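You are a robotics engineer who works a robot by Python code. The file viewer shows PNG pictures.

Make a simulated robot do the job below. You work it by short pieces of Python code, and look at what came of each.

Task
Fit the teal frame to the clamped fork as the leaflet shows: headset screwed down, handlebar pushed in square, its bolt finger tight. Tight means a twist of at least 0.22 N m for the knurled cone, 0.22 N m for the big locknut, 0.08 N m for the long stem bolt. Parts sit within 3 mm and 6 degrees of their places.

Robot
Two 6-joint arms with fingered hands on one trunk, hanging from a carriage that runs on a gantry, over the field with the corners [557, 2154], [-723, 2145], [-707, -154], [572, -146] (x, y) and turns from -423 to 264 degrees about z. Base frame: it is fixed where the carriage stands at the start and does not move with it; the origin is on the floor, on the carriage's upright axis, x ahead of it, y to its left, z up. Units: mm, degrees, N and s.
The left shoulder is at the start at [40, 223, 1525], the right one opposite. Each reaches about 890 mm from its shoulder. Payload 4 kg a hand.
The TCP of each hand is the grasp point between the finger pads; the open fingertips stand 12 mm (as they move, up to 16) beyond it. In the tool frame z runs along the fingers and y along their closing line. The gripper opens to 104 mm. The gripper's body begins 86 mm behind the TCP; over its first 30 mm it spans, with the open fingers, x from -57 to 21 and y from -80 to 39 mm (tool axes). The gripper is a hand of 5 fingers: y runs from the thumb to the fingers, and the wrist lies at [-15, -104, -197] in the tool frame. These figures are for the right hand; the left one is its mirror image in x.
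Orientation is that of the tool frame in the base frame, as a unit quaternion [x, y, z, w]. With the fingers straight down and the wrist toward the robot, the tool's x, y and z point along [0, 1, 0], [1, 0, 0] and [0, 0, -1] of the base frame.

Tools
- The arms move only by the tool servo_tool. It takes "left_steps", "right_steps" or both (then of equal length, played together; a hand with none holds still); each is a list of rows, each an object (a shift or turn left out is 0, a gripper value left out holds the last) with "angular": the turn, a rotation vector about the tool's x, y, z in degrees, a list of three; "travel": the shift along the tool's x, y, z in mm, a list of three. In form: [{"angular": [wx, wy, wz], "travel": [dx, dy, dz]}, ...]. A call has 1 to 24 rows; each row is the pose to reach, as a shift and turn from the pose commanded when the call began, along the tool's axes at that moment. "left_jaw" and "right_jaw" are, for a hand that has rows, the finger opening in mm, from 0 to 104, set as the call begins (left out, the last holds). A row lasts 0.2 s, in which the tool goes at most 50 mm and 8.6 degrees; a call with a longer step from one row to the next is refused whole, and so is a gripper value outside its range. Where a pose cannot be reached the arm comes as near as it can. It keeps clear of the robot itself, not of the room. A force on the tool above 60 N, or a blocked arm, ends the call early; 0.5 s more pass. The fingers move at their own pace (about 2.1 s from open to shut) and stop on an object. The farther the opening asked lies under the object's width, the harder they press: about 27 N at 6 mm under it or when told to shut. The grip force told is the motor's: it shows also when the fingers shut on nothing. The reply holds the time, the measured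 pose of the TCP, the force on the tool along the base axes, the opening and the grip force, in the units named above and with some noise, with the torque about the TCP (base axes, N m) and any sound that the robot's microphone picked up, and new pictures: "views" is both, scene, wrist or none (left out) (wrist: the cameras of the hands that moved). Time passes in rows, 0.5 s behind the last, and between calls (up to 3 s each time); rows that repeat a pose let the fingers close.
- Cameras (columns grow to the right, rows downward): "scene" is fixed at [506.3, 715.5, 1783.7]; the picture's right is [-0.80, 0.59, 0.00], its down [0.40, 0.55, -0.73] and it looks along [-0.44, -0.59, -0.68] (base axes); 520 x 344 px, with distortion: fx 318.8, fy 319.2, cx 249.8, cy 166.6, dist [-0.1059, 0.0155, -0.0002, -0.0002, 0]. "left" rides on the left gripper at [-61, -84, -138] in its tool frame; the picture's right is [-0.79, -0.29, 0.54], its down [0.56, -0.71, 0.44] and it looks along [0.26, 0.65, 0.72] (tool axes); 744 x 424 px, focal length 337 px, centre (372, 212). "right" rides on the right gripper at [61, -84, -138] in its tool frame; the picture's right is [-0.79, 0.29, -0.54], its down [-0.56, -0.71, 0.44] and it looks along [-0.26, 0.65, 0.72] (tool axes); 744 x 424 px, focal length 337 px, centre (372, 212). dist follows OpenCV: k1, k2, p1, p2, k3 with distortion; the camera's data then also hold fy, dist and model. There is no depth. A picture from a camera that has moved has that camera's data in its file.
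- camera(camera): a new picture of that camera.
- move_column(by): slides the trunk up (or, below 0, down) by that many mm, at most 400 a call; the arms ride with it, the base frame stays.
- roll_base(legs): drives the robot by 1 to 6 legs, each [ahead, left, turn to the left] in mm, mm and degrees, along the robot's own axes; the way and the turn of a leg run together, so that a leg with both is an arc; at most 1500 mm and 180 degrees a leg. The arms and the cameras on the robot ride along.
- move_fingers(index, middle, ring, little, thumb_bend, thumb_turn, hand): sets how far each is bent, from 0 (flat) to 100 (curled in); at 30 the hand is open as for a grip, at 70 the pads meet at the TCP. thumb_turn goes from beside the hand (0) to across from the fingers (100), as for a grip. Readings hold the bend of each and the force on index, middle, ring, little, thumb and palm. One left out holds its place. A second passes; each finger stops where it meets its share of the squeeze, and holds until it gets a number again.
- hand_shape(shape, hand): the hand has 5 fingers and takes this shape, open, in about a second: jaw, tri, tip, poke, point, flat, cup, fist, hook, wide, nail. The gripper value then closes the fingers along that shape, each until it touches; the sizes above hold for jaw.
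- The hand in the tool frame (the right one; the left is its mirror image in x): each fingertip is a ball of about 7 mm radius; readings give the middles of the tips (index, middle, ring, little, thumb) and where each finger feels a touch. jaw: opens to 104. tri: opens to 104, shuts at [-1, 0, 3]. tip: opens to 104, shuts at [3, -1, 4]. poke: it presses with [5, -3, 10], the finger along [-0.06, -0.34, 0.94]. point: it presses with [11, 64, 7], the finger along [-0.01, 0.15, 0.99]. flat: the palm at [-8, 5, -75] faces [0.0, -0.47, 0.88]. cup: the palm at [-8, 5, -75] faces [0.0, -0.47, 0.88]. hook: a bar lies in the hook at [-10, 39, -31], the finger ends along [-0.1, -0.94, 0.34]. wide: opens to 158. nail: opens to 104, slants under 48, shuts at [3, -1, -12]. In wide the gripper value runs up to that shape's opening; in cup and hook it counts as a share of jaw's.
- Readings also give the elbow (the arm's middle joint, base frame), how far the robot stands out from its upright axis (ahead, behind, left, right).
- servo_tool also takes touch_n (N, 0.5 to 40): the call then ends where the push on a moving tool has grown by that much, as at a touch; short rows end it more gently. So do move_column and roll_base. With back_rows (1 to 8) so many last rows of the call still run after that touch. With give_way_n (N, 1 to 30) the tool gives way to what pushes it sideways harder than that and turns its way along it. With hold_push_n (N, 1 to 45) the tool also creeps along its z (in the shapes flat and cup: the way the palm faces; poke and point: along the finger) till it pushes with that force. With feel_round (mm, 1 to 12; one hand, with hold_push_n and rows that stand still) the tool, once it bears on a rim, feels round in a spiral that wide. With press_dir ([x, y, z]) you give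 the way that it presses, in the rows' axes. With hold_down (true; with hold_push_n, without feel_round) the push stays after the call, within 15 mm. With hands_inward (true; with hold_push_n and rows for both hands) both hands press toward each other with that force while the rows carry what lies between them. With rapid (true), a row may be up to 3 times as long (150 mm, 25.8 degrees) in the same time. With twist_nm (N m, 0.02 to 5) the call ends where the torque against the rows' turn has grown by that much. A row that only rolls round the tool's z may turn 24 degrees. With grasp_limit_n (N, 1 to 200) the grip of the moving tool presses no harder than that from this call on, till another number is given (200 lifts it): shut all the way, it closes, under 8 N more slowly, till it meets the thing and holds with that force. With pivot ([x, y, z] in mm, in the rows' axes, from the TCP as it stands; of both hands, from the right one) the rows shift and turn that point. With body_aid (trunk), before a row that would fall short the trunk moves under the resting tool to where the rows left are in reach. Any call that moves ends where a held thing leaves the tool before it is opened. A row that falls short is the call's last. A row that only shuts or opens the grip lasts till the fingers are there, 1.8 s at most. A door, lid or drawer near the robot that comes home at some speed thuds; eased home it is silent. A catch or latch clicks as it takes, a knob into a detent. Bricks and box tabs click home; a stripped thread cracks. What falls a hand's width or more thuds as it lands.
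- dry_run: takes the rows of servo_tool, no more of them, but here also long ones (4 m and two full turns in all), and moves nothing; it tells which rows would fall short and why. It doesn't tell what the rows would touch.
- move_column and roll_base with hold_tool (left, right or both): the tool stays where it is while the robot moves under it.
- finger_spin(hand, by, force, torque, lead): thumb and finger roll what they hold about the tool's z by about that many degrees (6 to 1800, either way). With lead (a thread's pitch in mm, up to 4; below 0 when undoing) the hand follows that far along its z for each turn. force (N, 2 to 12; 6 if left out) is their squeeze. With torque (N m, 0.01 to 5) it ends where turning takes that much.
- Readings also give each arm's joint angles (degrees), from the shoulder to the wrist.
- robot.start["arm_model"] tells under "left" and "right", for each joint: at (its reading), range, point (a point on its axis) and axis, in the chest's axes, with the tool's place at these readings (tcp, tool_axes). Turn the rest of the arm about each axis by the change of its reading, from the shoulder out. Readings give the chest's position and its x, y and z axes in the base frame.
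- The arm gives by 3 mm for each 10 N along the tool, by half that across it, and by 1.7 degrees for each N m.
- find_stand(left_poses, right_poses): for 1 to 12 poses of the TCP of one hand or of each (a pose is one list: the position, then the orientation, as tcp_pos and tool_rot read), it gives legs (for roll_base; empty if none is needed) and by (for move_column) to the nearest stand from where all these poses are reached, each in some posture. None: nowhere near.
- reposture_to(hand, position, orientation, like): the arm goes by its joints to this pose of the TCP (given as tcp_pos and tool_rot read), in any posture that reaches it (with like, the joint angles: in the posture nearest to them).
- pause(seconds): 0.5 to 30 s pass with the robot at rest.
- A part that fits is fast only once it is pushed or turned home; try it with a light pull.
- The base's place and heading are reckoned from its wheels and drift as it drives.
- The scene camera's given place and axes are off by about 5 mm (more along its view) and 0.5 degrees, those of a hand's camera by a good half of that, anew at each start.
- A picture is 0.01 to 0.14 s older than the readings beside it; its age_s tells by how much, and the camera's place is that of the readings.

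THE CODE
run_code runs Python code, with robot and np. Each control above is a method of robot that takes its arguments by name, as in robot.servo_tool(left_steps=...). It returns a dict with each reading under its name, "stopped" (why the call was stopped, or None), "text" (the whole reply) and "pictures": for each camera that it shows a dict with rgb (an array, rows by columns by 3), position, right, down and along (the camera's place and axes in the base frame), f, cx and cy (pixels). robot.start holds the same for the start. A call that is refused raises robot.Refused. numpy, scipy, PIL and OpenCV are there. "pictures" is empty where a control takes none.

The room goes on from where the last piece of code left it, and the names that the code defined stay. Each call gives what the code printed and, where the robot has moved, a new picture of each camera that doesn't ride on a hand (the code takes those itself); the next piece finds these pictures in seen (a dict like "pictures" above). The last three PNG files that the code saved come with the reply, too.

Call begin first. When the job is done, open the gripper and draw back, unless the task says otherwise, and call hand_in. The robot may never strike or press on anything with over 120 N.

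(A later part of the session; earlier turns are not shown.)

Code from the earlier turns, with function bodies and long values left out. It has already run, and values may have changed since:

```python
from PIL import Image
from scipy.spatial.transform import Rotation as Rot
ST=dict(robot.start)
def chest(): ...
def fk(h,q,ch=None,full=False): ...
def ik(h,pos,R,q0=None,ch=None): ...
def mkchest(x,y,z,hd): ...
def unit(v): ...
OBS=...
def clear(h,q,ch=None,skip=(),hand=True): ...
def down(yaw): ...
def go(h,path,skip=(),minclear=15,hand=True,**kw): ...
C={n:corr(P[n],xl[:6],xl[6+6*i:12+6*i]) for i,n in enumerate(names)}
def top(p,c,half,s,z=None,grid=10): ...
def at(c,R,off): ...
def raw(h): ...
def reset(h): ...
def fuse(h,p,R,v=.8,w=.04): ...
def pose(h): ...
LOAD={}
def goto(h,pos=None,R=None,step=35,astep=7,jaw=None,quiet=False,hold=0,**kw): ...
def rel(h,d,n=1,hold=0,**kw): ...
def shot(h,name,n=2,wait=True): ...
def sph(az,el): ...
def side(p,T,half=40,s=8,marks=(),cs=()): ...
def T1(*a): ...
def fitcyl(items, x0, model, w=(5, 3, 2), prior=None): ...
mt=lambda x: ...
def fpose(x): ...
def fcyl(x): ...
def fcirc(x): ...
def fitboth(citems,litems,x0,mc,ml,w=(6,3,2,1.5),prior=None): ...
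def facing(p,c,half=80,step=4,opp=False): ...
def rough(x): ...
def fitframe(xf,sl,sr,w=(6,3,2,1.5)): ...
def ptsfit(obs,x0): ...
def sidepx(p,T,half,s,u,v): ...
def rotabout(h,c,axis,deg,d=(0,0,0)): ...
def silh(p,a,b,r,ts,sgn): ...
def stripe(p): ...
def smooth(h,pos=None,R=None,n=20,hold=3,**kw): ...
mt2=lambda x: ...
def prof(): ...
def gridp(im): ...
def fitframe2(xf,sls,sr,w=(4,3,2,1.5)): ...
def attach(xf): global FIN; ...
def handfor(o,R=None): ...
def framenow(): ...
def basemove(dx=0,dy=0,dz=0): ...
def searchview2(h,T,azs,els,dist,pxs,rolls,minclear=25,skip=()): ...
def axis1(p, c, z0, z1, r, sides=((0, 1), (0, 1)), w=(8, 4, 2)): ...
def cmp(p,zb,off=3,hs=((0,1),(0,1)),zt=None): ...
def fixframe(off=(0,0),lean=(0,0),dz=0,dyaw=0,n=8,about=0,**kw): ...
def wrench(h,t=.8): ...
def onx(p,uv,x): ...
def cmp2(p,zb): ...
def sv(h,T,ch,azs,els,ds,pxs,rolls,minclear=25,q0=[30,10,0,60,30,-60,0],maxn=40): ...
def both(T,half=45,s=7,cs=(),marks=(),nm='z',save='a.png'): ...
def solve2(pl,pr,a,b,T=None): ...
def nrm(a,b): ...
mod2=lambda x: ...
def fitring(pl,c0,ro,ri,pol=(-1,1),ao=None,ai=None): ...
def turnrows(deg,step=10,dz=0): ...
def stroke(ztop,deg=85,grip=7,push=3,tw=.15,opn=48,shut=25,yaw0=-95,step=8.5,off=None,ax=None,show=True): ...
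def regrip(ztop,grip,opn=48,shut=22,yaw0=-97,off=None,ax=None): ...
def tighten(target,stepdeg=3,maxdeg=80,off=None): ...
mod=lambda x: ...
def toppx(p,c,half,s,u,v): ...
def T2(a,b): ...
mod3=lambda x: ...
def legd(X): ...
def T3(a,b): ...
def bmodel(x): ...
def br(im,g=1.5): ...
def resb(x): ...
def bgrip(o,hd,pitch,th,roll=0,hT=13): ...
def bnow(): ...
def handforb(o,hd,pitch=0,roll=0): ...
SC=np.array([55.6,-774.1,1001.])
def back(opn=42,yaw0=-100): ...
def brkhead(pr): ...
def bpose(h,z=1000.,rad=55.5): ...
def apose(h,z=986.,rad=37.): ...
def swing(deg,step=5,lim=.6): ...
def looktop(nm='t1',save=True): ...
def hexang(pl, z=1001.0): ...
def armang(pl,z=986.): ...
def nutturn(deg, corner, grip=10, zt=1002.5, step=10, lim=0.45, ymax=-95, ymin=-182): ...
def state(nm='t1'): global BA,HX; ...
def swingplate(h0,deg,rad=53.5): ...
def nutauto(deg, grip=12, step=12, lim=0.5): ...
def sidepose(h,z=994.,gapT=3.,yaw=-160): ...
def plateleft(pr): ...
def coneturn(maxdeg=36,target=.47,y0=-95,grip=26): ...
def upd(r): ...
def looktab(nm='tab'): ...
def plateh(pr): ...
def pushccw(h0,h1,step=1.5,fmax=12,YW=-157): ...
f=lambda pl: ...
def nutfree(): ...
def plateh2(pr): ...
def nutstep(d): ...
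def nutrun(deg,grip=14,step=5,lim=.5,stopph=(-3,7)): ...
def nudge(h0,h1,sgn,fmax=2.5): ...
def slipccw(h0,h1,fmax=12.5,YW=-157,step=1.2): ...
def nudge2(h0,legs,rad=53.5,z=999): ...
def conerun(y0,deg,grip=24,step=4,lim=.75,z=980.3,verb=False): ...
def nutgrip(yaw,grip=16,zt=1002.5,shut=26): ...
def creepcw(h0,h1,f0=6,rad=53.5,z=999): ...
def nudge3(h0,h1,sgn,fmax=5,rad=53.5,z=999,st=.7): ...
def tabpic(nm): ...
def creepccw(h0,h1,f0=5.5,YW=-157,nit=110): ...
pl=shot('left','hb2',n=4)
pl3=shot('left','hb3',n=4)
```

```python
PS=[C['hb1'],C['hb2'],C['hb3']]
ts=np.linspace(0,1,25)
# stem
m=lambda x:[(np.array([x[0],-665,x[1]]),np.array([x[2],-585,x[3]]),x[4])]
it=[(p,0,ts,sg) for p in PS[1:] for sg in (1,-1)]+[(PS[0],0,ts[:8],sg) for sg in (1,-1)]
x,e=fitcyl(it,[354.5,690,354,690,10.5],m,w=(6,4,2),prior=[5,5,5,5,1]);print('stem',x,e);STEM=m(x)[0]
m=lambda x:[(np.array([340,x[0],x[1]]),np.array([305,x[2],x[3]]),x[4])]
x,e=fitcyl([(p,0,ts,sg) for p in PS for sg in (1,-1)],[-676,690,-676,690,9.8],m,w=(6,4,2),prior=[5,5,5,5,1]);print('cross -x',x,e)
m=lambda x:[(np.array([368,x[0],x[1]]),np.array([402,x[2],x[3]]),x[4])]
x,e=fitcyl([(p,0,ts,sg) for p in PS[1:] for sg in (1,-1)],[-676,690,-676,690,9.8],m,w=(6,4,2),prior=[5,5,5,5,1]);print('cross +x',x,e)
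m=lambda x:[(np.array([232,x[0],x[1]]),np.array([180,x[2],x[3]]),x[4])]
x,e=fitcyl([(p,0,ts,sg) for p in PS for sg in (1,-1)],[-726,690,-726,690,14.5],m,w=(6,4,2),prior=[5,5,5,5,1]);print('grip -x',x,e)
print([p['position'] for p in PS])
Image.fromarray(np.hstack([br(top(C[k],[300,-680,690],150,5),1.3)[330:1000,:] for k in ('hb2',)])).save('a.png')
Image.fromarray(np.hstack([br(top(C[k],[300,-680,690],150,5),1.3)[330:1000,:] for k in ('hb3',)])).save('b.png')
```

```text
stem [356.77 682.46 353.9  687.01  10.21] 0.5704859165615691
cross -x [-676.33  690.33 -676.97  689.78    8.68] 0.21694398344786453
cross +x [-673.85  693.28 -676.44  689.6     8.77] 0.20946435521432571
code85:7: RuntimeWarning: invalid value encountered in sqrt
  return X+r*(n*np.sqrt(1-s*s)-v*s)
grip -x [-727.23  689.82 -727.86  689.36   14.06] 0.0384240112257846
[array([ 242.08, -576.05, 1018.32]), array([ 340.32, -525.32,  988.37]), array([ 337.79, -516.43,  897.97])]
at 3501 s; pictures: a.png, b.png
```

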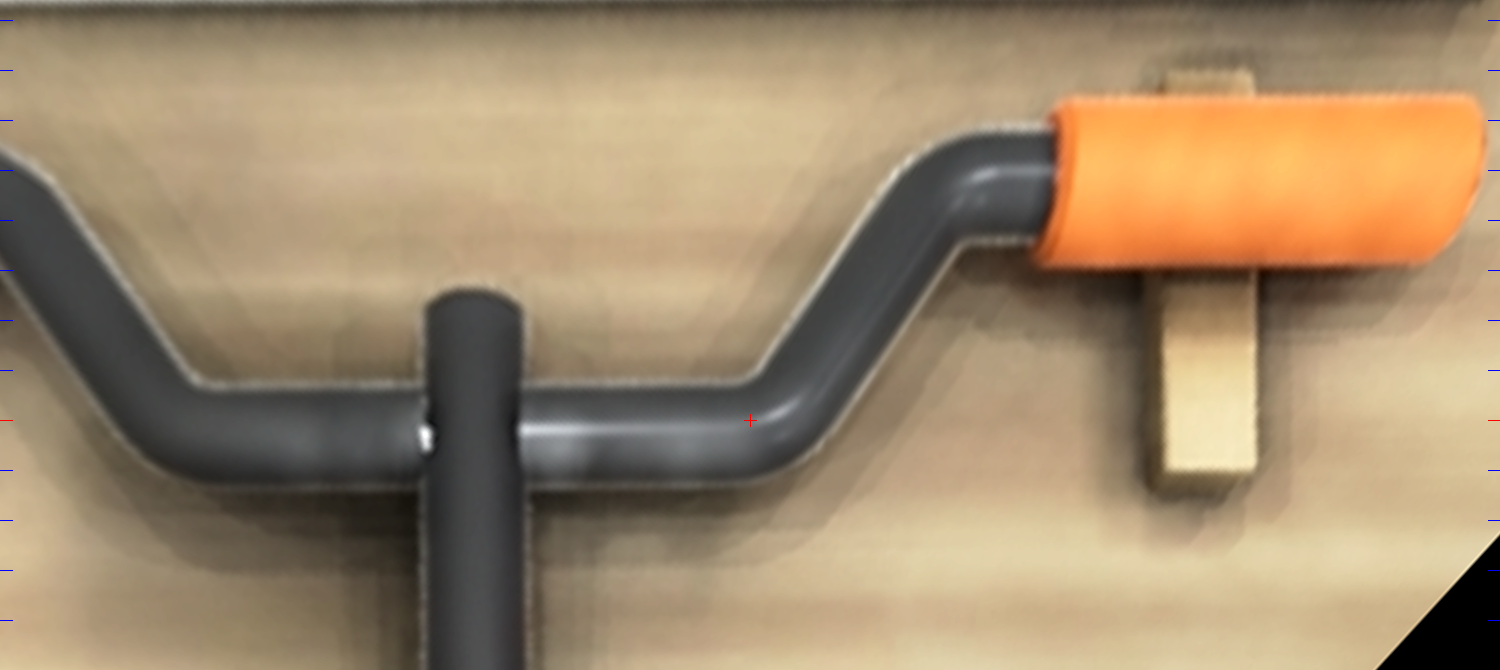

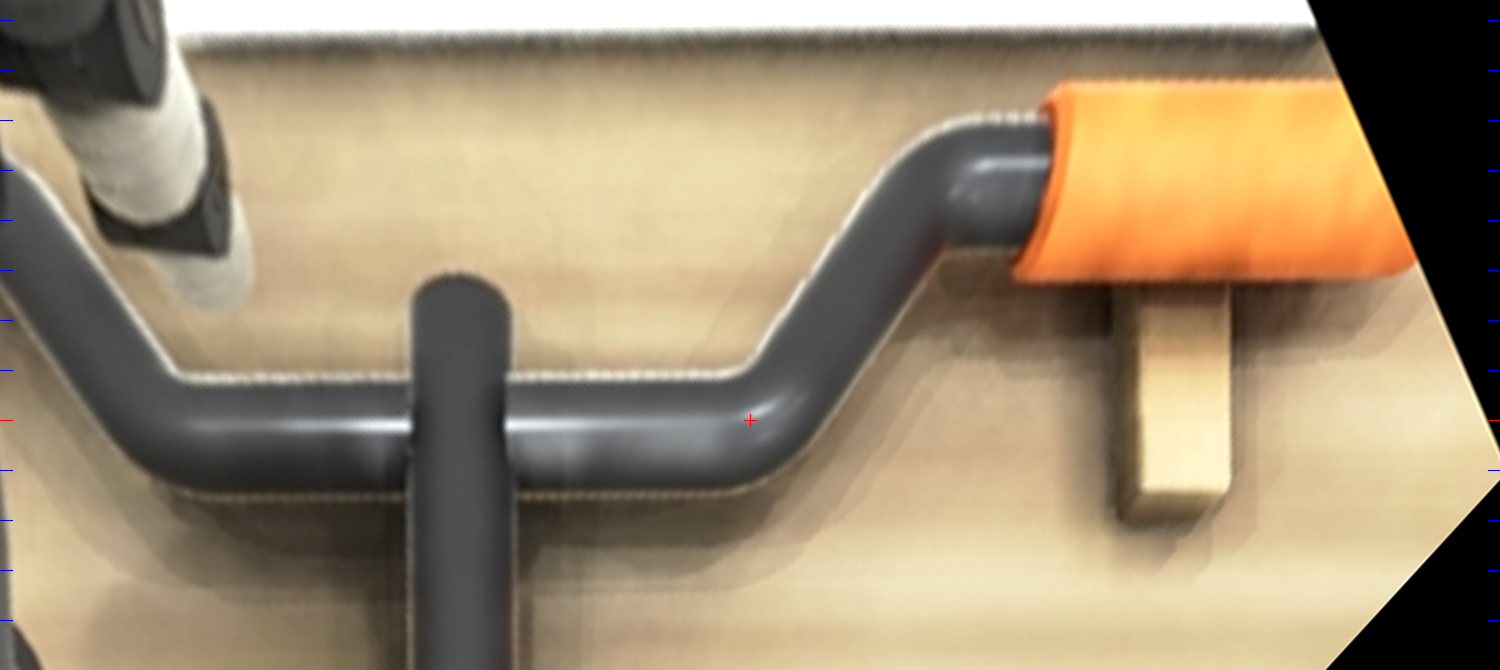

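```python
XB=np.array([354.8,-676.2,690.])
# object frame: columns b (bar), u (stem up), n (toward the hand)
O0=np.column_stack([[1,0,0],[0,-1,0],[0,0,1.]])
O0=np.column_stack([-O0[:,0],O0[:,1],O0[:,2]]);print(np.linalg.det(O0))
def Ofin(az): n=sph(az,0);u=np.array([0,0,1.]);return np.column_stack([np.cross(u,n),u,n])
c0,A0=chest();print(c0)
rng=np.random.default_rng(0)
def iks(h,p,R,ch,N=25):
    sol=[]
    for k in range(N):
        q0=np.array([rng.uniform(-20,70),rng.uniform(0,70),0,rng.uniform(30,120),rng.uniform(-150,150),rng.uniform(-100,100),rng.uniform(-150,150)])
        q,e=ik(h,p,R,q0,ch)
        if e<1 and not any(np.abs(q-s).max()<5 for s in sol): sol.append(q)
    return sol
for yaw in (-45,-135,45,135):
    Rp=down(yaw);G=O0.T@Rp
    print('yaw',yaw)
    for nm,p,R in (('pick',XB,Rp),('above',SC+[0,0,125],Ofin(.4)@G),('home',SC+[0,0,38],Ofin(.4)@G)):
        print('  ',nm,[(q.round().astype(int).tolist(),clear('left',q,None,skip=('bar','fork','brk'),hand=False)) for q in iks('left',p,R,None,14)])
```

```text
1.0
[-148.  -134.1 1329.5]
yaw -45
   pick [([28, 15, 0, 27, -22, -29, 58], (70, 'bench', 'palm'))]
   above [([39, 22, 0, 54, 131, -73, -41], (117, 'frame', 'palm')), ([42, 13, 0, 32, -51, 82, 120], (117, 'frame', 'palm'))]
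   home []
yaw -135
   pick []
   above []
   home []
yaw 45
   pick []
   above [([38, 24, 0, 61, -100, 80, -123], (127, 'frame', 'palm')), ([36, 21, 0, 87, 74, -84, 80], (127, 'frame', 'palm'))]
   home [([35, 21, 0, 51, -98, 75, -136], (57, 'frame', 'palm')), ([33, 19, 0, 77, 74, -79, 68], (57, 'frame', 'palm'))]
yaw 135
   pick []
   above []
   home []
at 3501 s; pictures: none, as the robot has not moved
```

```python
print({k:ST[k] for k in ST if 'stand' in k or 'column' in k or 'robot' in k})
def best(h,p,R,ch,seeds):
    o=[]
    for q0 in seeds:
        q,e=ik(h,p,R,q0,ch)
        if e<1 and q[1]>-8: o.append(q)
    return o
seeds=[[35,20,0,60,130,-70,-40],[35,20,0,60,-50,80,120],[35,20,0,60,130,-70,-130],[30,20,0,60,-20,-30,58],[30,20,0,60,60,-60,-60]]
for yaw in (-45,-135):
    G=O0.T@down(yaw)
    for hd in (-89.6,-110,-70):
      for z in (1330,1230,1130):
        for x in (-146,-50,50,150):
            ch=mkchest(x,-136,z,hd)
            a=best('left',SC+[0,0,38],Ofin(.4)@G,ch,seeds[:3]);b=best('left',SC+[0,0,125],Ofin(.4)@G,ch,seeds[:3]);c=best('left',XB,down(yaw),ch,seeds[3:])
            if a and b: print(yaw,hd,z,x,'home',a[0].round().astype(int).tolist(),'above',b[0].round().astype(int).tolist(),'pick',c[0].round().astype(int).tolist() if c else None)
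```

```text
{'robot x, y, heading': [-146.0, -134.0, -89.6], 'stands out': [705.0, 94.0, 605.0, 282.0]}
-45 -89.6 1330 -50 home [42, 10, 0, 36, 127, -78, -58] above [34, 12, 0, 66, 123, -64, -38] pick [20, 6, 0, 43, -30, -39, 64]
-45 -89.6 1330 50 home [39, 1, 0, 42, 122, -70, -59] above [33, 0, 0, 70, 112, -59, -38] pick [18, -3, 0, 47, -42, -44, 71]
-45 -89.6 1230 -146 home [38, 22, 0, 58, 131, -71, -38] above [38, 24, 0, 73, 128, -63, -25] pick [17, 18, 0, 65, -9, -55, 47]
-45 -89.6 1230 -50 home [34, 12, 0, 69, 122, -63, -36] above [36, 12, 0, 82, 114, -56, -20] pick [14, 7, 0, 72, -21, -61, 51]
-45 -89.6 1230 50 home [33, 0, 0, 72, 110, -58, -36] above [35, -2, 0, 85, 99, -54, -18] pick [13, -5, 0, 74, -34, -63, 54]
-45 -89.6 1130 -146 home [39, 24, 0, 75, 127, -62, -23] above [44, 26, 0, 83, 121, -57, -9] pick [16, 22, 0, 84, -3, -73, 44]
-45 -89.6 1130 -50 home [36, 12, 0, 84, 113, -56, -18] above [42, 12, 0, 91, 104, -53, -3] pick [15, 9, 0, 90, -17, -78, 44]
-45 -89.6 1130 50 home [36, -2, 0, 87, 98, -54, -16] above [41, -4, 0, 93, 87, -53, -1] pick [15, -6, 0, 90, -32, -78, 44]
-45 -110 1330 -146 home [17, 43, 0, 51, 162, -76, -60] above [11, 38, 0, 64, -19, 66, 117] pick [-4, 32, 0, 55, -4, -37, 74]
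-45 -110 1330 -50 home [15, 35, 0, 64, 157, -63, -61] above [12, 43, 0, 81, 161, -50, -54] pick [-4, 24, 0, 65, -14, -47, 78]
-45 -110 1330 50 home [17, 24, 0, 70, 145, -55, -59] above [15, 29, 0, 88, 141, -41, -46] pick [-1, 13, 0, 69, -26, -54, 80]
-45 -110 1330 150 home [22, 12, 0, 70, 134, -50, -59] above [20, 13, 0, 89, 120, -39, -39] pick [3, 2, 0, 66, -38, -58, 82]
-45 -110 1230 -146 home [10, 39, 0, 66, -18, 65, 117] above [9, 47, 0, 79, -12, 53, 123] pick [-18, 45, 0, 82, 7, -53, 80]
-45 -110 1230 -50 home [12, 44, 0, 83, 161, -48, -53] above [14, 35, 0, 84, -30, 46, 129] pick [-13, 33, 0, 90, -4, -65, 77]
-45 -110 1230 50 home [16, 30, 0, 90, 140, -40, -44] above [18, 34, 0, 103, 128, -30, -24] pick [-6, 17, 0, 92, -18, -73, 72]
-45 -110 1230 150 home [20, 13, 0, 91, 118, -38, -36] above [23, 12, 0, 103, 96, -34, -11] pick [0, 2, 0, 89, -32, -75, 70]
-45 -110 1130 -146 home [9, 48, 0, 81, -12, 52, 123] above [11, 56, 0, 88, -8, 44, 129] pick None
-45 -110 1130 -50 home [15, 35, 0, 85, -30, 44, 131] above [20, 60, 0, 102, 162, -28, -33] pick [-19, 49, 0, 108, 8, -78, 85]
-45 -110 1130 50 home [19, 34, 0, 105, 125, -29, -20] above [25, 34, 0, 113, 100, -27, 9] pick [-6, 24, 0, 109, -11, -90, 69]
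-45 -110 1130 150 home [24, 12, 0, 105, 93, -34, -7] above [31, 9, 0, 110, 74, -38, 14] pick [3, 3, 0, 105, -31, -91, 60]
-45 -70 1130 -146 home [62, -2, 0, 37, 113, -77, -35] above [62, -2, 0, 52, 109, -71, -20] pick [36, -3, 0, 59, -20, -62, 30]
-135 -110 1230 50 home [52, 23, 0, 35, 132, -114, -129] above [49, 26, 0, 55, 139, -103, -116] pick [-13, 44, 0, 94, 62, -47, -31]
-135 -110 1230 150 home [58, 14, 0, 27, 123, -109, -136] above [53, 16, 0, 53, 129, -98, -119] pick [-7, 28, 0, 99, 42, -57, -25]
-135 -110 1130 -50 home [50, 36, 0, 50, 147, -110, -114] above [54, 39, 0, 57, 150, -103, -105] pick [-44, 96, 0, 93, 144, -17, -67]
-135 -110 1130 50 home [50, 27, 0, 57, 140, -101, -114] above [54, 28, 0, 64, 141, -94, -105] pick [-24, 66, 0, 110, 66, -38, -10]
-135 -110 1130 150 home [53, 16, 0, 55, 129, -97, -117] above [57, 17, 0, 63, 130, -90, -107] pick [-9, 39, 0, 115, 45, -64, -10]
at 3501 s; pictures: none, as the robot has not moved
```

```python
ch=mkchest(c0[0],c0[1],1230,-89.6)
q,e=ik('right',*pose('right'),None,ch);print('right',q.round(),e,clear('right',q,ch))
YP=-33.8;Rp=down(YP);G=O0.T@Rp
HC=np.array([-3.7,0,2.5])   # cross centre in the tool frame
def hpose(c,O): return at(c,O@G,HC)
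def barpts():
    P=[];r=[]
    for t in np.linspace(-109,25,10): P.append([0,t,0]);r.append(11)
    for s in (1,-1):
        for b,u,rr in [(20,0,9),(40,0,9),(60,0,9),(78,25,9),(96,50,9),(115,50,14),(140,50,14),(165,50,14),(190,50,14)]: P.append([s*b,u,0]);r.append(rr)
    return np.array(P,float),np.array(r,float)
BP,BR=barpts()
def barclear(c,O,skip=('bar',)):
    X=c+BP@O.T;o=[(round(float((f(X)-BR).min())),k) for k,f in OBS.items() if k not in skip];return min(o)
from scipy.spatial.transform import Slerp
def opath(keys,n=8):
    out=[]
    for (c1,O1),(c2,O2) in zip(keys[:-1],keys[1:]):
        w=Rot.from_matrix(O1.T@O2).as_rotvec()
        for k in range(1,n+1): out.append((c1+(c2-c1)*k/n,O1@Rot.from_rotvec(w*k/n).as_matrix()))
    return out
OF=Ofin(.4)
def ocheck(keys,ch,q=[17,18,0,65,-9,-55,47],n=8,every=2):
    for i,(c,O) in enumerate(opath(keys,n)):
        q,e=ik('left',*hpose(c,O),q,ch)
        if i%every==every-1: print(c.round(),q.round(),round(e,1),clear('left',q,ch,('bar',),hand=False),barclear(c,O))
KEYS=[(XB,O0),(XB+[0,20,130],O0),(np.array([330,-640,960.]),O0),(np.array([260,-700,1130.]),OF),(SC+[0,0,150],OF),(SC+[0,0,38],OF)]
ocheck(KEYS,ch)
```

```text
right [ 42.  -5.   0.  85.  71. -72. -65.] 7.409274516366844e-12 (72, 'frame', 'f4')
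[ 355. -671.  722.] [ 17.  18.   0.  71. -13. -66.  57.] 0.0 (105, 'bench', 'palm') (25, 'parts')
[ 355. -666.  755.] [ 16.  20.   0.  78. -11. -72.  55.] 0.0 (134, 'bolt', 'fore') (52, 'parts')
[ 355. -661.  788.] [ 16.  21.   0.  84.  -9. -78.  54.] 0.0 (145, 'brk', 'cam') (83, 'parts')
[ 355. -656.  820.] [ 16.  23.   0.  90.  -7. -84.  53.] 0.0 (141, 'brk', 'cam') (86, 'fork')
[ 349. -652.  855.] [ 17.  24.   0.  95.  -6. -90.  52.] 0.0 (138, 'brk', 'cam') (86, 'fork')
[ 342. -648.  890.] [ 18.  25.   0. 100.  -5. -96.  51.] 0.0 (136, 'brk', 'cam') (82, 'frame')
[ 336. -644.  925.] [  21.   25.    0.  104.   -5. -102.   50.] 0.0 (142, 'brk', 'cam') (71, 'brk')
[ 330. -640.  960.] [  24.   25.    0.  107.   -5. -108.   48.] 0.0 (154, 'brk', 'cam') (56, 'brk')
[ 312. -655. 1002.] [  6.  61.   0. 119.  43. -73.  73.] 0.0 (73, 'shelf', 'upper') (108, 'brk')
[ 295. -670. 1045.] [-12.  90.   0. 110.  88. -17.  54.] 10.3 (30, 'shelf', 'upper') (104, 'leaf')
[ 278. -685. 1088.] [ 12.  69.   0.  89. 139. -44.  -4.] 0.0 (54, 'shelf', 'upper') (140, 'leaf')
[ 260. -700. 1130.] [ 36.  49.   0.  60. 146. -76. -18.] 0.0 (119, 'shelf', 'upper') (126, 'wall')
[ 209. -719. 1135.] [ 34.  45.   0.  69. 142. -69. -15.] 0.0 (137, 'shelf', 'upper') (90, 'brk')
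[ 158. -737. 1140.] [ 35.  39.   0.  75. 136. -63. -12.] 0.0 (131, 'brk', 'palm') (39, 'brk')
[ 107. -756. 1146.] [ 36.  33.   0.  79. 127. -59.  -8.] 0.0 (99, 'brk', 'palm') (14, 'brk')
[  56. -774. 1151.] [ 38.  25.   0.  82. 118. -57.  -5.] 0.0 (75, 'brk', 'palm') (23, 'fork')
[  56. -774. 1123.] [ 36.  25.   0.  78. 120. -58.  -9.] 0.0 (54, 'brk', 'palm') (-5, 'fork')
[  56. -774. 1095.] [ 35.  24.   0.  75. 122. -60. -14.] 0.0 (29, 'brk', 'palm') (-24, 'fork')
[  56. -774. 1067.] [ 35.  23.   0.  71. 123. -62. -19.] 0.0 (6, 'brk', 'palm') (-24, 'fork')
[  56. -774. 1039.] [ 35.  23.   0.  65. 125. -65. -24.] 0.0 (-8, 'brk', 'palm') (-34, 'frame')
at 3501 s; pictures: none, as the robot has not moved
```

```python
print(np.round(ST['left_fingertips']))
PL=unit(np.array([-7.,45,0]))
def mkG(phi): return O0.T@down(YP)@Rot.from_rotvec(PL*np.radians(phi)).as_matrix()
for phi in (25,):
  G=mkG(phi);print('palm dir at pick',(O0@G@[0,0,-1]).round(2))
  for z in (1230,1160):
    ch=mkchest(c0[0],c0[1],z,-89.6)
    for nm,c,O in (('pick',XB,O0),('lift',np.array([345,-640,900.]),O0),('side',np.array([240,-690,1120.]),OF),('above',SC+[0,0,135],OF),('home',SC+[0,0,38],OF)):
        print(z,nm,[(q.round().astype(int).tolist(),clear('left',q,ch,skip=('fork','brk'),hand=False)) for q in iks('left',*hpose(c,O),ch,8) if q[5]<0])
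    q,e=ik('right',*pose('right'),None,ch);print('right',q.round(),e,clear('right',q,ch))
```

```text
[[-10.  52.   5.]
 [ 10.  -4. -47.]
 [ 26.  -7. -56.]
 [ 42. -10. -62.]
 [ -0. -58.   1.]]
palm dir at pick [-0.29 -0.31  0.91]
1230 pick [([32, 10, 0, 38, -42, -65, 59], (37, 'bar', 'palm'))]
1230 lift [([27, 13, 0, 86, -34, -100, 32], (131, 'bolt', 'upper'))]
1230 side [([15, 65, 0, 91, 146, -43, -23], (62, 'shelf', 'upper'))]
1230 above [([30, 24, 0, 103, 80, -49, 14], (154, 'frame', 'palm'))]
1230 home [([24, 23, 0, 96, 91, -45, -4], (72, 'frame', 'palm'))]
right [ 42.  -5.   0.  85.  71. -72. -65.] 7.409274516366844e-12 (72, 'frame', 'f4')
1160 pick [([29, 11, 0, 56, -37, -77, 49], (37, 'bar', 'palm'))]
1160 lift [([33, 14, 0, 90, -35, -107, 25], (81, 'bolt', 'upper'))]
1160 side [([20, 70, 0, 95, 143, -41, -12], (52, 'shelf', 'upper'))]
1160 above [([37, 24, 0, 106, 74, -53, 24], (122, 'bolt', 'upper'))]
1160 home [([28, 24, 0, 102, 83, -47, 10], (72, 'frame', 'palm'))]
right [ 47.  -6.   0.  88.  68. -74. -56.] 4.441682535230149e-13 (72, 'frame', 'f4')
at 3501 s; pictures: none, as the robot has not moved
```

```python
G=mkG(25);ch=mkchest(c0[0],c0[1],1230,-89.6)
def objof(q,ch):
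    p,R=fk('left',q,ch);return p+R@HC,R@G.T
def jpath(qs,n=10):
    return [a+(b-a)*k/n for a,b in zip(qs[:-1],qs[1:]) for k in range(1,n+1)]
qL,e=ik('left',*hpose(np.array([350,-650,900.]),O0),[27,13,0,86,-34,-100,32],ch)
qA,e2=ik('left',*hpose(SC+[70,30,165],OF),[30,24,0,103,80,-49,14],ch)
qM=(qL+qA)/2+[4,10,0,0,0,0,0]
print(qL.round(),qM.round(),qA.round(),e,e2)
for q in jpath([qL,qM,qA],7):
    c,O=objof(q,ch);print(c.round(),'u',O[:,1].round(2),'b',O[:,0].round(2),clear('left',q,ch,('bar',),hand=False),barclear(c,O))
```

```text
[ 29.  13.   0.  83. -34. -98.  33.] [ 32.  37.   0.  94.  31. -71.  23.] [ 28.  41.   0. 105.  97. -43.  14.] 2.0632333382153126e-13 6.173342971159869e-12
[ 360. -672.  906.] u [-0.1  -0.99  0.08] b [-0.99  0.1   0.07] (100, 'brk', 'cam') (78, 'brk')
[ 367. -694.  916.] u [-0.19 -0.97  0.16] b [-0.97  0.21  0.12] (114, 'brk', 'cam') (69, 'brk')
[ 370. -715.  930.] u [-0.28 -0.93  0.25] b [-0.94  0.32  0.15] (129, 'brk', 'cam') (63, 'leaf')
[ 368. -734.  949.] u [-0.35 -0.87  0.35] b [-0.89  0.43  0.17] (146, 'brk', 'cam') (38, 'leaf')
[ 364. -751.  972.] u [-0.41 -0.79  0.44] b [-0.83  0.53  0.18] (165, 'brk', 'cam') (22, 'leaf')
[ 356. -764.  999.] u [-0.46 -0.71  0.54] b [-0.76  0.63  0.17] (185, 'brk', 'cam') (41, 'leaf')
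[ 346. -774. 1029.] u [-0.5  -0.61  0.62] b [-0.69  0.71  0.14] (170, 'shelf', 'upper') (77, 'wall')
[ 309. -782. 1039.] u [-0.5  -0.5   0.71] b [-0.58  0.8   0.15] (167, 'shelf', 'upper') (57, 'wall')
[ 272. -786. 1053.] u [-0.47 -0.39  0.79] b [-0.48  0.87  0.14] (164, 'shelf', 'upper') (46, 'wall')
[ 237. -785. 1071.] u [-0.42 -0.29  0.86] b [-0.37  0.92  0.13] (160, 'shelf', 'upper') (42, 'wall')
[ 204. -780. 1092.] u [-0.34 -0.19  0.92] b [-0.26  0.96  0.1 ] (157, 'shelf', 'upper') (45, 'wall')
[ 174. -771. 1115.] u [-0.24 -0.11  0.96] b [-0.17  0.98  0.07] (154, 'shelf', 'upper') (53, 'wall')
[ 148. -758. 1140.] u [-0.13 -0.05  0.99] b [-0.08  1.    0.04] (151, 'shelf', 'upper') (40, 'brk')
[ 126. -744. 1166.] u [ 0. -0.  1.] b [-0.01  1.   -0.  ] (148, 'shelf', 'upper') (36, 'brk')
at 3501 s; pictures: none, as the robot has not moved
```

```python
Os=[O0]+[objof(q,ch)[1] for q in jpath([qL,qM,qA],7)]
W=np.array([[350,-650,900],[345,-655,975],[300,-680,1060],[215,-705,1135],[126,-735,1175.]])
tt=np.linspace(0,4,len(Os));CP=[(np.array([np.interp(t,range(5),W[:,k]) for k in range(3)]),O) for t,O in zip(tt,Os)]
CP[-1]=(CP[-1][0],OF)
q=qL
for c,O in CP:
    q,e=ik('left',*hpose(c,O),q,ch);print(c.round(),q.round(),round(e,1),clear('left',q,ch,('bar',),hand=False),barclear(c,O))
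```

```text
[ 350. -650.  900.] [ 29.  13.   0.  83. -34. -98.  33.] 0.0 (88, 'brk', 'cam') (87, 'frame')
[ 349. -651.  921.] [ 27.  17.   0.  92. -25. -99.  30.] 0.0 (104, 'brk', 'cam') (77, 'brk')
[ 347. -653.  943.] [  25.   21.    0.  100.  -14. -100.   29.] 0.0 (128, 'brk', 'cam') (86, 'brk')
[ 346. -654.  964.] [ 23.  28.   0. 107.  -2. -99.  31.] 0.0 (157, 'brk', 'cam') (106, 'brk')
[ 339. -659.  987.] [ 20.  34.   0. 112.   9. -96.  35.] 0.0 (180, 'shelf', 'upper') (123, 'brk')
[ 326. -666. 1011.] [ 18.  41.   0. 116.  20. -90.  40.] 0.0 (148, 'shelf', 'upper') (115, 'leaf')
[ 313. -673. 1036.] [ 16.  49.   0. 119.  29. -82.  44.] 0.0 (115, 'shelf', 'upper') (116, 'leaf')
[ 300. -680. 1060.] [ 13.  57.   0. 121.  37. -71.  48.] 0.0 (86, 'shelf', 'upper') (131, 'leaf')
[ 276. -687. 1081.] [ 11.  63.   0. 121.  47. -59.  50.] 0.0 (68, 'shelf', 'upper') (145, 'leaf')
[ 251. -694. 1103.] [ 12.  65.   0. 120.  56. -51.  47.] 0.0 (62, 'shelf', 'upper') (137, 'wall')
[ 227. -701. 1124.] [ 14.  64.   0. 119.  65. -46.  41.] 0.0 (66, 'shelf', 'upper') (125, 'wall')
[ 202. -709. 1141.] [ 18.  60.   0. 116.  74. -44.  35.] 0.0 (77, 'shelf', 'upper') (115, 'wall')
[ 177. -718. 1152.] [ 21.  55.   0. 114.  82. -43.  28.] 0.0 (94, 'shelf', 'upper') (95, 'brk')
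[ 151. -726. 1164.] [ 24.  49.   0. 111.  90. -42.  21.] 0.0 (114, 'shelf', 'upper') (63, 'brk')
[ 126. -735. 1175.] [ 27.  43.   0. 107.  97. -42.  16.] 0.0 (139, 'shelf', 'upper') (47, 'brk')
at 3501 s; pictures: none, as the robot has not moved
```

```python
r=go('left',[(np.array([370,-630,840.]),down(-70))],step=30,jaw=62)
r=upd(robot.move_column(by=-100,hold_tool='both'));print(r['stopped'],r['chest position'],r['text'][:200])
upd(robot.pause(seconds=.5))
for h in ('left','right'):
    print(h,raw(h)[0]-pose(h)[0]);reset(h)
    for k in range(4): upd(robot.pause(seconds=.5));fuse(h,*raw(h))
r=go('left',[hpose(XB+[0,0,110],O0),hpose(XB+[0,0,45],O0)],step=20,astep=6,minclear=12)
pl=shot('left','hb4',n=4)
Image.fromarray(pl['rgb'].astype(np.uint8)).resize((1488,848),Image.LANCZOS).save('a.png')
Image.fromarray(br(top(pl,XB,80,8),1.3)).save('b.png')
print(np.round(ST['left_fingertips'],1))
```

```text
check left err 0.0 margin 56 dq 22 clear (85, 'bar', 'f0') q [  3.  33.   0.  87.  20. -56.  22.]
t 3502.4 stopped: None
  left [371.5, -633.5, 839.1] [0.984, 0.177, -0.001, 0.0] F [0.5, -0.4, -0.4] T [-0.01, 0.0, -0.01] gap 66.6 gf 2.9 ff [0.1, 0.0, 0.0, 0.0, 0.0, 0.0] J [4.0, 32.7, 0.0, 86.4, 19.6, -56.2, 22.1]
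None [-148.2, -134.6, 1231.4] clock: 3504.3
left_tcp_pos: [370.7, -634.0, 838.8]
left_tool_rot: [0.984, 0.176, -0.001, 0.0]
left_ft_force: [-0.3, 1.0, 0.1]
left_wrist_torque: [0.01, -0.01, -0.03]
left_finger_gap: 63.9
left_gripper
left [ 0.21 -2.71 -1.24]
right [ 0.15 -0.75  2.02]
check left err 0.0 margin 32 dq 17 clear (21, 'bar', 'f0') q [ 29.  10.   0.  51. -38. -73.  52.]
t 3512.4 stopped: None
  left [355.8, -673.1, 739.6] [0.863, 0.458, 0.203, -0.07] F [-0.2, 0.5, 0.2] T [0.01, -0.02, -0.03] gap 63.9 gf 0.0 ff [0.0, 0.0, 0.1, 0.0, 0.0, 0.1] J [28.6, 10.5, 0.0, 52.1, -38.0, -73.5, 51.8]
[[ -8.4  37.8   4.7]
 [ 10.6  -3.8 -46.8]
 [ 26.6  -6.8 -55.1]
 [ 42.  -10.2 -60.9]
 [ -0.1 -39.3   3.6]]
at 3513 s; pictures: scene, a.png, b.png
```

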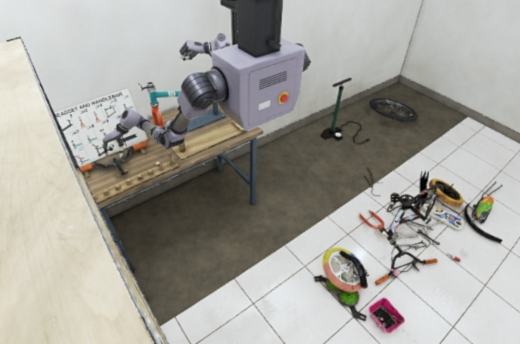

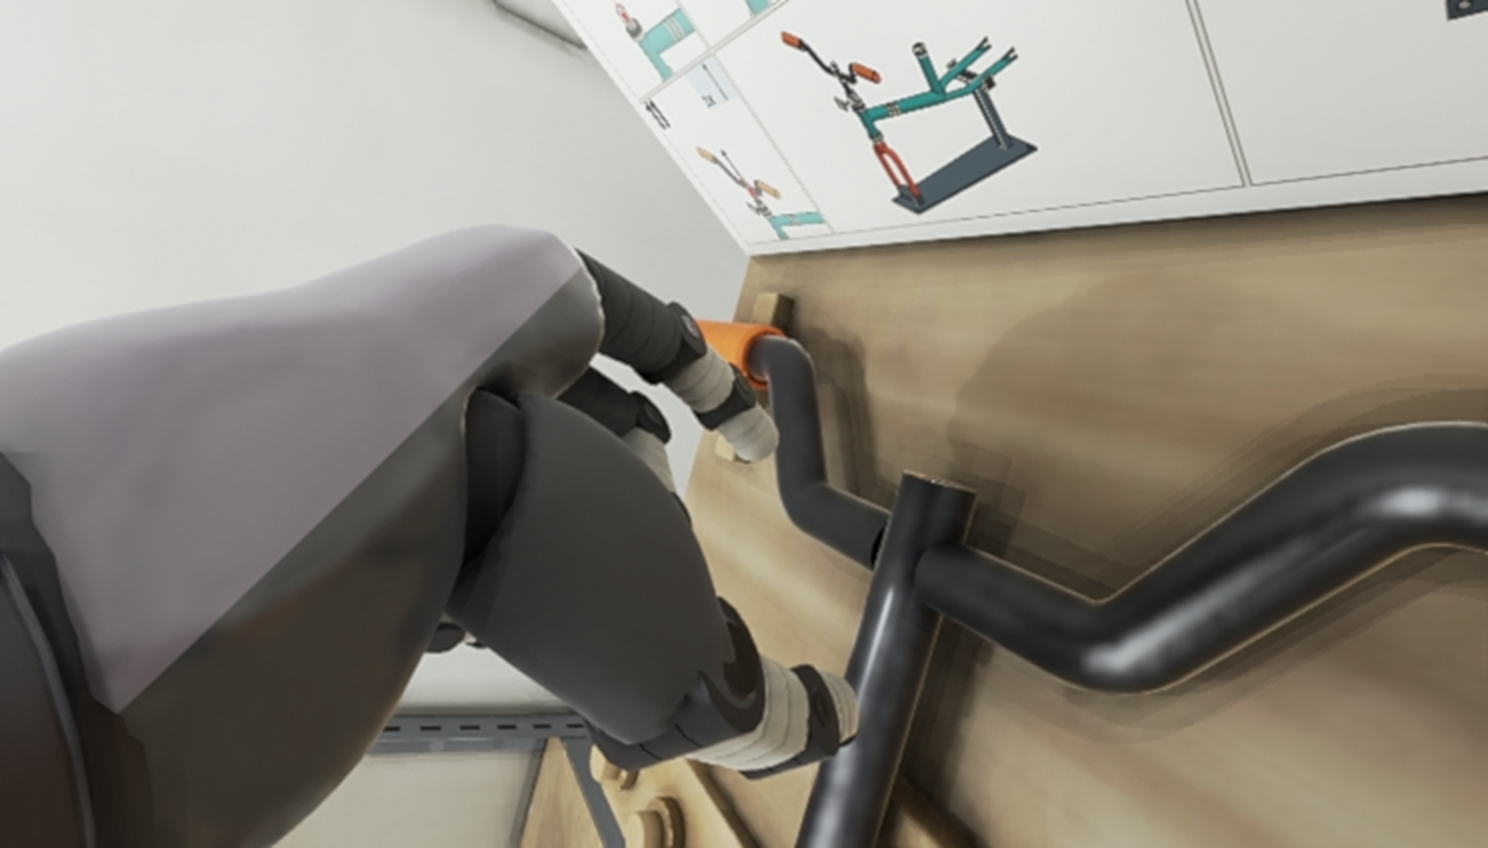

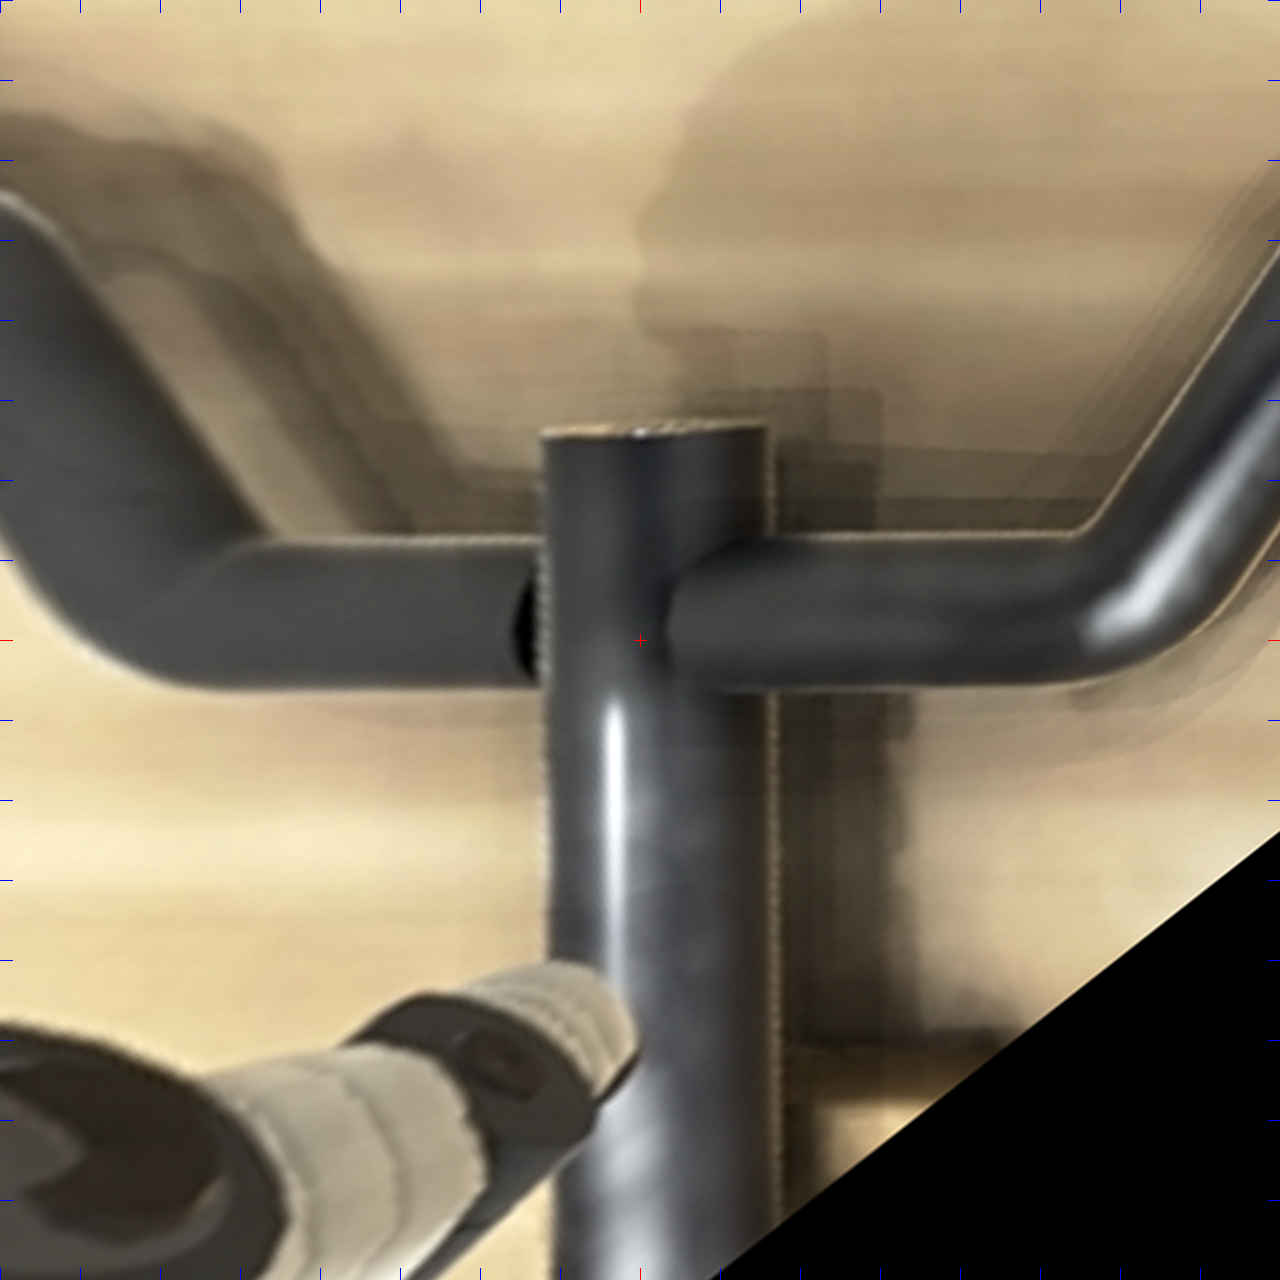

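```python
def barmodel(x):
    c=x[:3];O=Rot.from_rotvec(np.radians(x[3:6])).as_matrix()@O0;b,u=O[:,0],O[:,1]
    return [(c-14*u,c-90*u,x[6]),(c+14*b,c+50*b,x[7]),(c-16*b,c-50*b,x[7]),(c+12*u,c+21*u,x[6])]
P4=C['hb4']
it=[(p,0,ts,sg) for p in PS[1:] for sg in (1,-1)]+[(P4,0,ts[:9],1),(P4,0,ts[:9],-1),(P4,3,ts[::3],1),(P4,3,ts[::3],-1)]*3+[(p,1,ts,sg) for p in PS+[P4,P4] for sg in (1,-1)]+[(p,2,ts,sg) for p in PS[1:]+[P4] for sg in (1,-1)]
x,e=fitcyl(it,[354.5,-677.5,689,0,0,0,10.3,9],barmodel,w=(7,4,2),prior=[5,5,5,1,1,2,.5,.5]);print(x.round(2),e)
for k in ('hb1','hb2','hb3','hb4'):
    p=C[k];it=[(p,0,ts[:9],1),(p,0,ts[:9],-1),(p,3,ts[::3],1),(p,3,ts[::3],-1)]+[(p,1,ts,sg) for sg in (1,-1)]
    y,e=fitcyl(it,x,barmodel,w=(6,4,2),prior=[5,5,.01,.01,.01,.01,.5,.5]);print(k,y.round(2),e)
```

```text
[ 355.69 -678.55  686.14   -0.02   -1.22    0.26   10.17    9.08] 0.31293003860897445
hb1 [ 355.23 -678.03  686.14   -0.02   -1.22    0.26    9.75    8.64] 0.061730072260056654
hb2 [ 355.28 -678.33  686.14   -0.02   -1.22    0.26    9.83    9.32] 0.22744804302331714
hb3 [ 358.08 -680.04  686.14   -0.02   -1.22    0.26    9.98    8.85] 0.16828899226055324
hb4 [ 355.74 -679.11  686.14   -0.02   -1.22    0.26   10.17    9.68] 0.21100414778775772
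at 3513 s; pictures: none, as the robot has not moved
```

```python
XB=np.array([355.6,-678.6,686.3])
r=goto('left',*hpose(XB+[0,0,25],O0),step=10,quiet=True,hold=1)
r=goto('left',*hpose(XB,O0),step=4,touch_n=2,hold=1)
r=rel('left',[0,0,0],n=1,hold=2,jaw=46,quiet=True);print(r['left_finger forces'],np.round(ST['left_fingertips'],1)[[0,4]])
pl=shot('left','hb5',n=4)
p0,R0=pose('left');tp=p0+np.array(ST['left_fingertips'])[[0,4]]@R0.T;print(tp-XB)
Image.fromarray(br(side(pl,XB,55,12,marks=list(tp)+[XB]),1.3)).save('a.png')
```

```text
t 3515.7 stopped: None
  left [356.0, -677.2, 690.6] [0.861, 0.46, 0.205, -0.073] F [-0.2, -0.1, 0.8] T [-0.03, 0.03, -0.02] gap 63.9 gf 0.1 ff [0.1, 0.1, 0.0, 0.0, 0.1, 0.0] J [32.6, 9.7, 0.0, 36.3, -42.2, -65.0, 60.2]
   est [ 356.51 -676.73  690.25]
[0.0, 0.0, 0.0, 0.0, 0.0, 0.1] [[ -7.8  28.7   4.5]
 [ -0.4 -31.    2.9]]
[[ 22.25 -18.64  -1.21]
 [-23.61  20.32  -0.54]]
at 3518 s; pictures: scene, a.png
```

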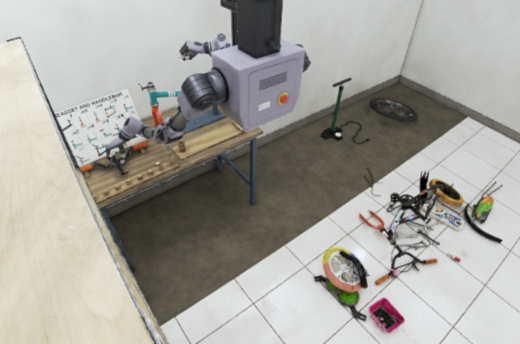

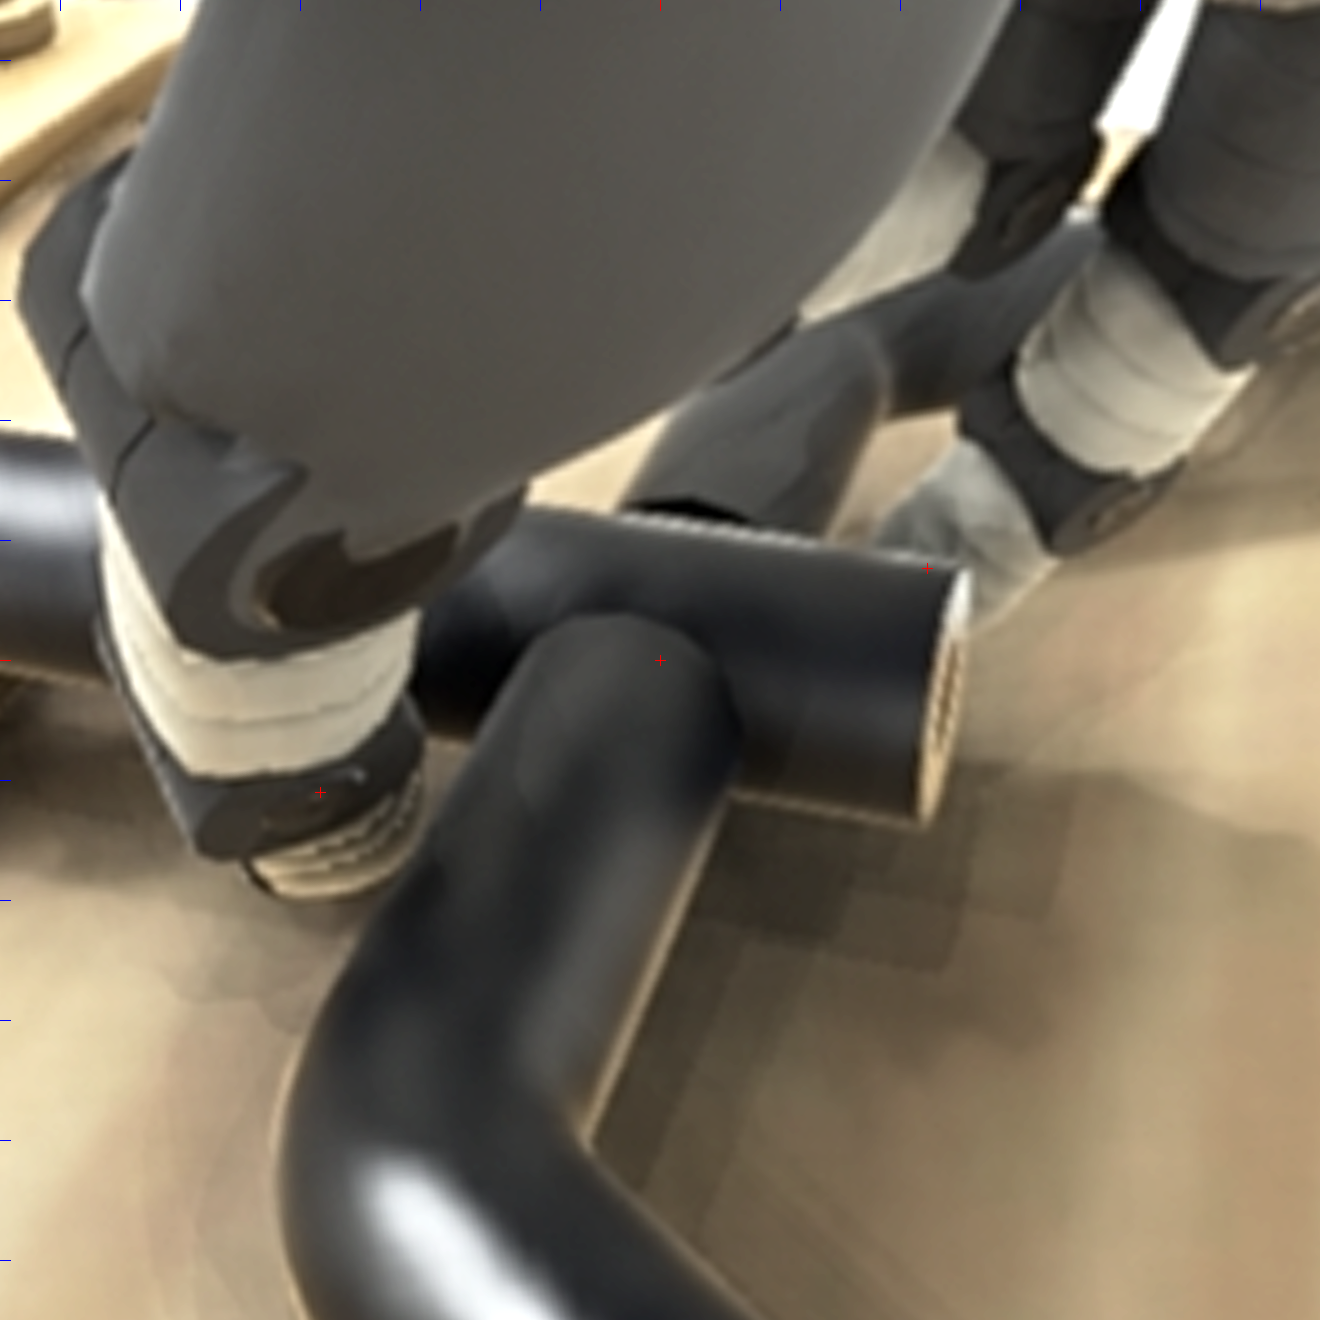

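```python
F0,T0=wrench('left',1.);print('tare',F0,T0)
r=rel('left',[0,0,0],n=1,hold=4,jaw=24,grasp_limit_n=16);print(r.get('left_touch'),np.round(ST['left_fingertips'],1)[[0,4]])
pa=shot('left','hb6',n=3)
LOAD['left']=5
r=rel('left',[0,0,12],n=6,hold=1);F,T=wrench('left',1.);print('lift',F,T,ST['left_finger forces'],ST['left_finger_gap'],ST.get('left_touch'))
pb=shot('left','hb7',n=3)
Image.fromarray(np.vstack([br(p['rgb'].astype(np.uint8),1.2) for p in (C['hb5'],pa,pb)])[:,250:]).resize((988,2544//1),Image.LANCZOS).resize((600,1545)).save('a.png')
ov=np.dstack([pa['rgb'].mean(2),pb['rgb'].mean(2),pb['rgb'].mean(2)]).astype(np.uint8)
Image.fromarray(br(ov,1.4)).resize((1488,848),Image.LANCZOS).save('b.png')
```

```text
tare [-0.2  -0.12  0.01] [ 0.01 -0.01 -0.02]
t 3520.8 stopped: None
  left [356.8, -675.8, 690.1] [0.861, 0.46, 0.205, -0.073] F [1.3, -0.7, -0.7] T [-0.02, 0.02, 0.0] gap 31.6 gf 7.5 ff [7.4, 0.1, 0.1, 0.1, 6.3, 0.0] J [32.6, 9.8, 0.0, 36.1, -42.2, -64.9, 60.3]
   est [ 356.82 -676.44  690.57]
[[-7.6, 18.3, 2.7], None, None, None, [-0.3, -19.3, 2.1]] [[ -6.9  20.4   4.2]
 [  0.6 -22.4   3.8]]
t 3523.0 stopped: None
  left [356.2, -676.9, 700.2] [0.861, 0.46, 0.207, -0.073] F [-0.4, -0.1, -2.0] T [0.02, 0.04, 0.03] gap 27.3 gf 16.0 ff [18.0, 0.0, 0.0, 0.0, 15.7, 0.1] J [31.6, 9.9, 0.0, 40.3, -41.0, -67.4, 57.9]
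   est [ 356.93 -676.33  702.21]
lift [ 0.48  0.45 -3.13] [0.03 0.02 0.05] [14.5, 0.0, 0.0, 0.1, 13.0, 0.1] 25.5 [[-7.4, 16.6, 4.9], None, None, None, [0.3, -17.3, 2.7]]
at 3524 s; pictures: scene, a.png, b.png
```

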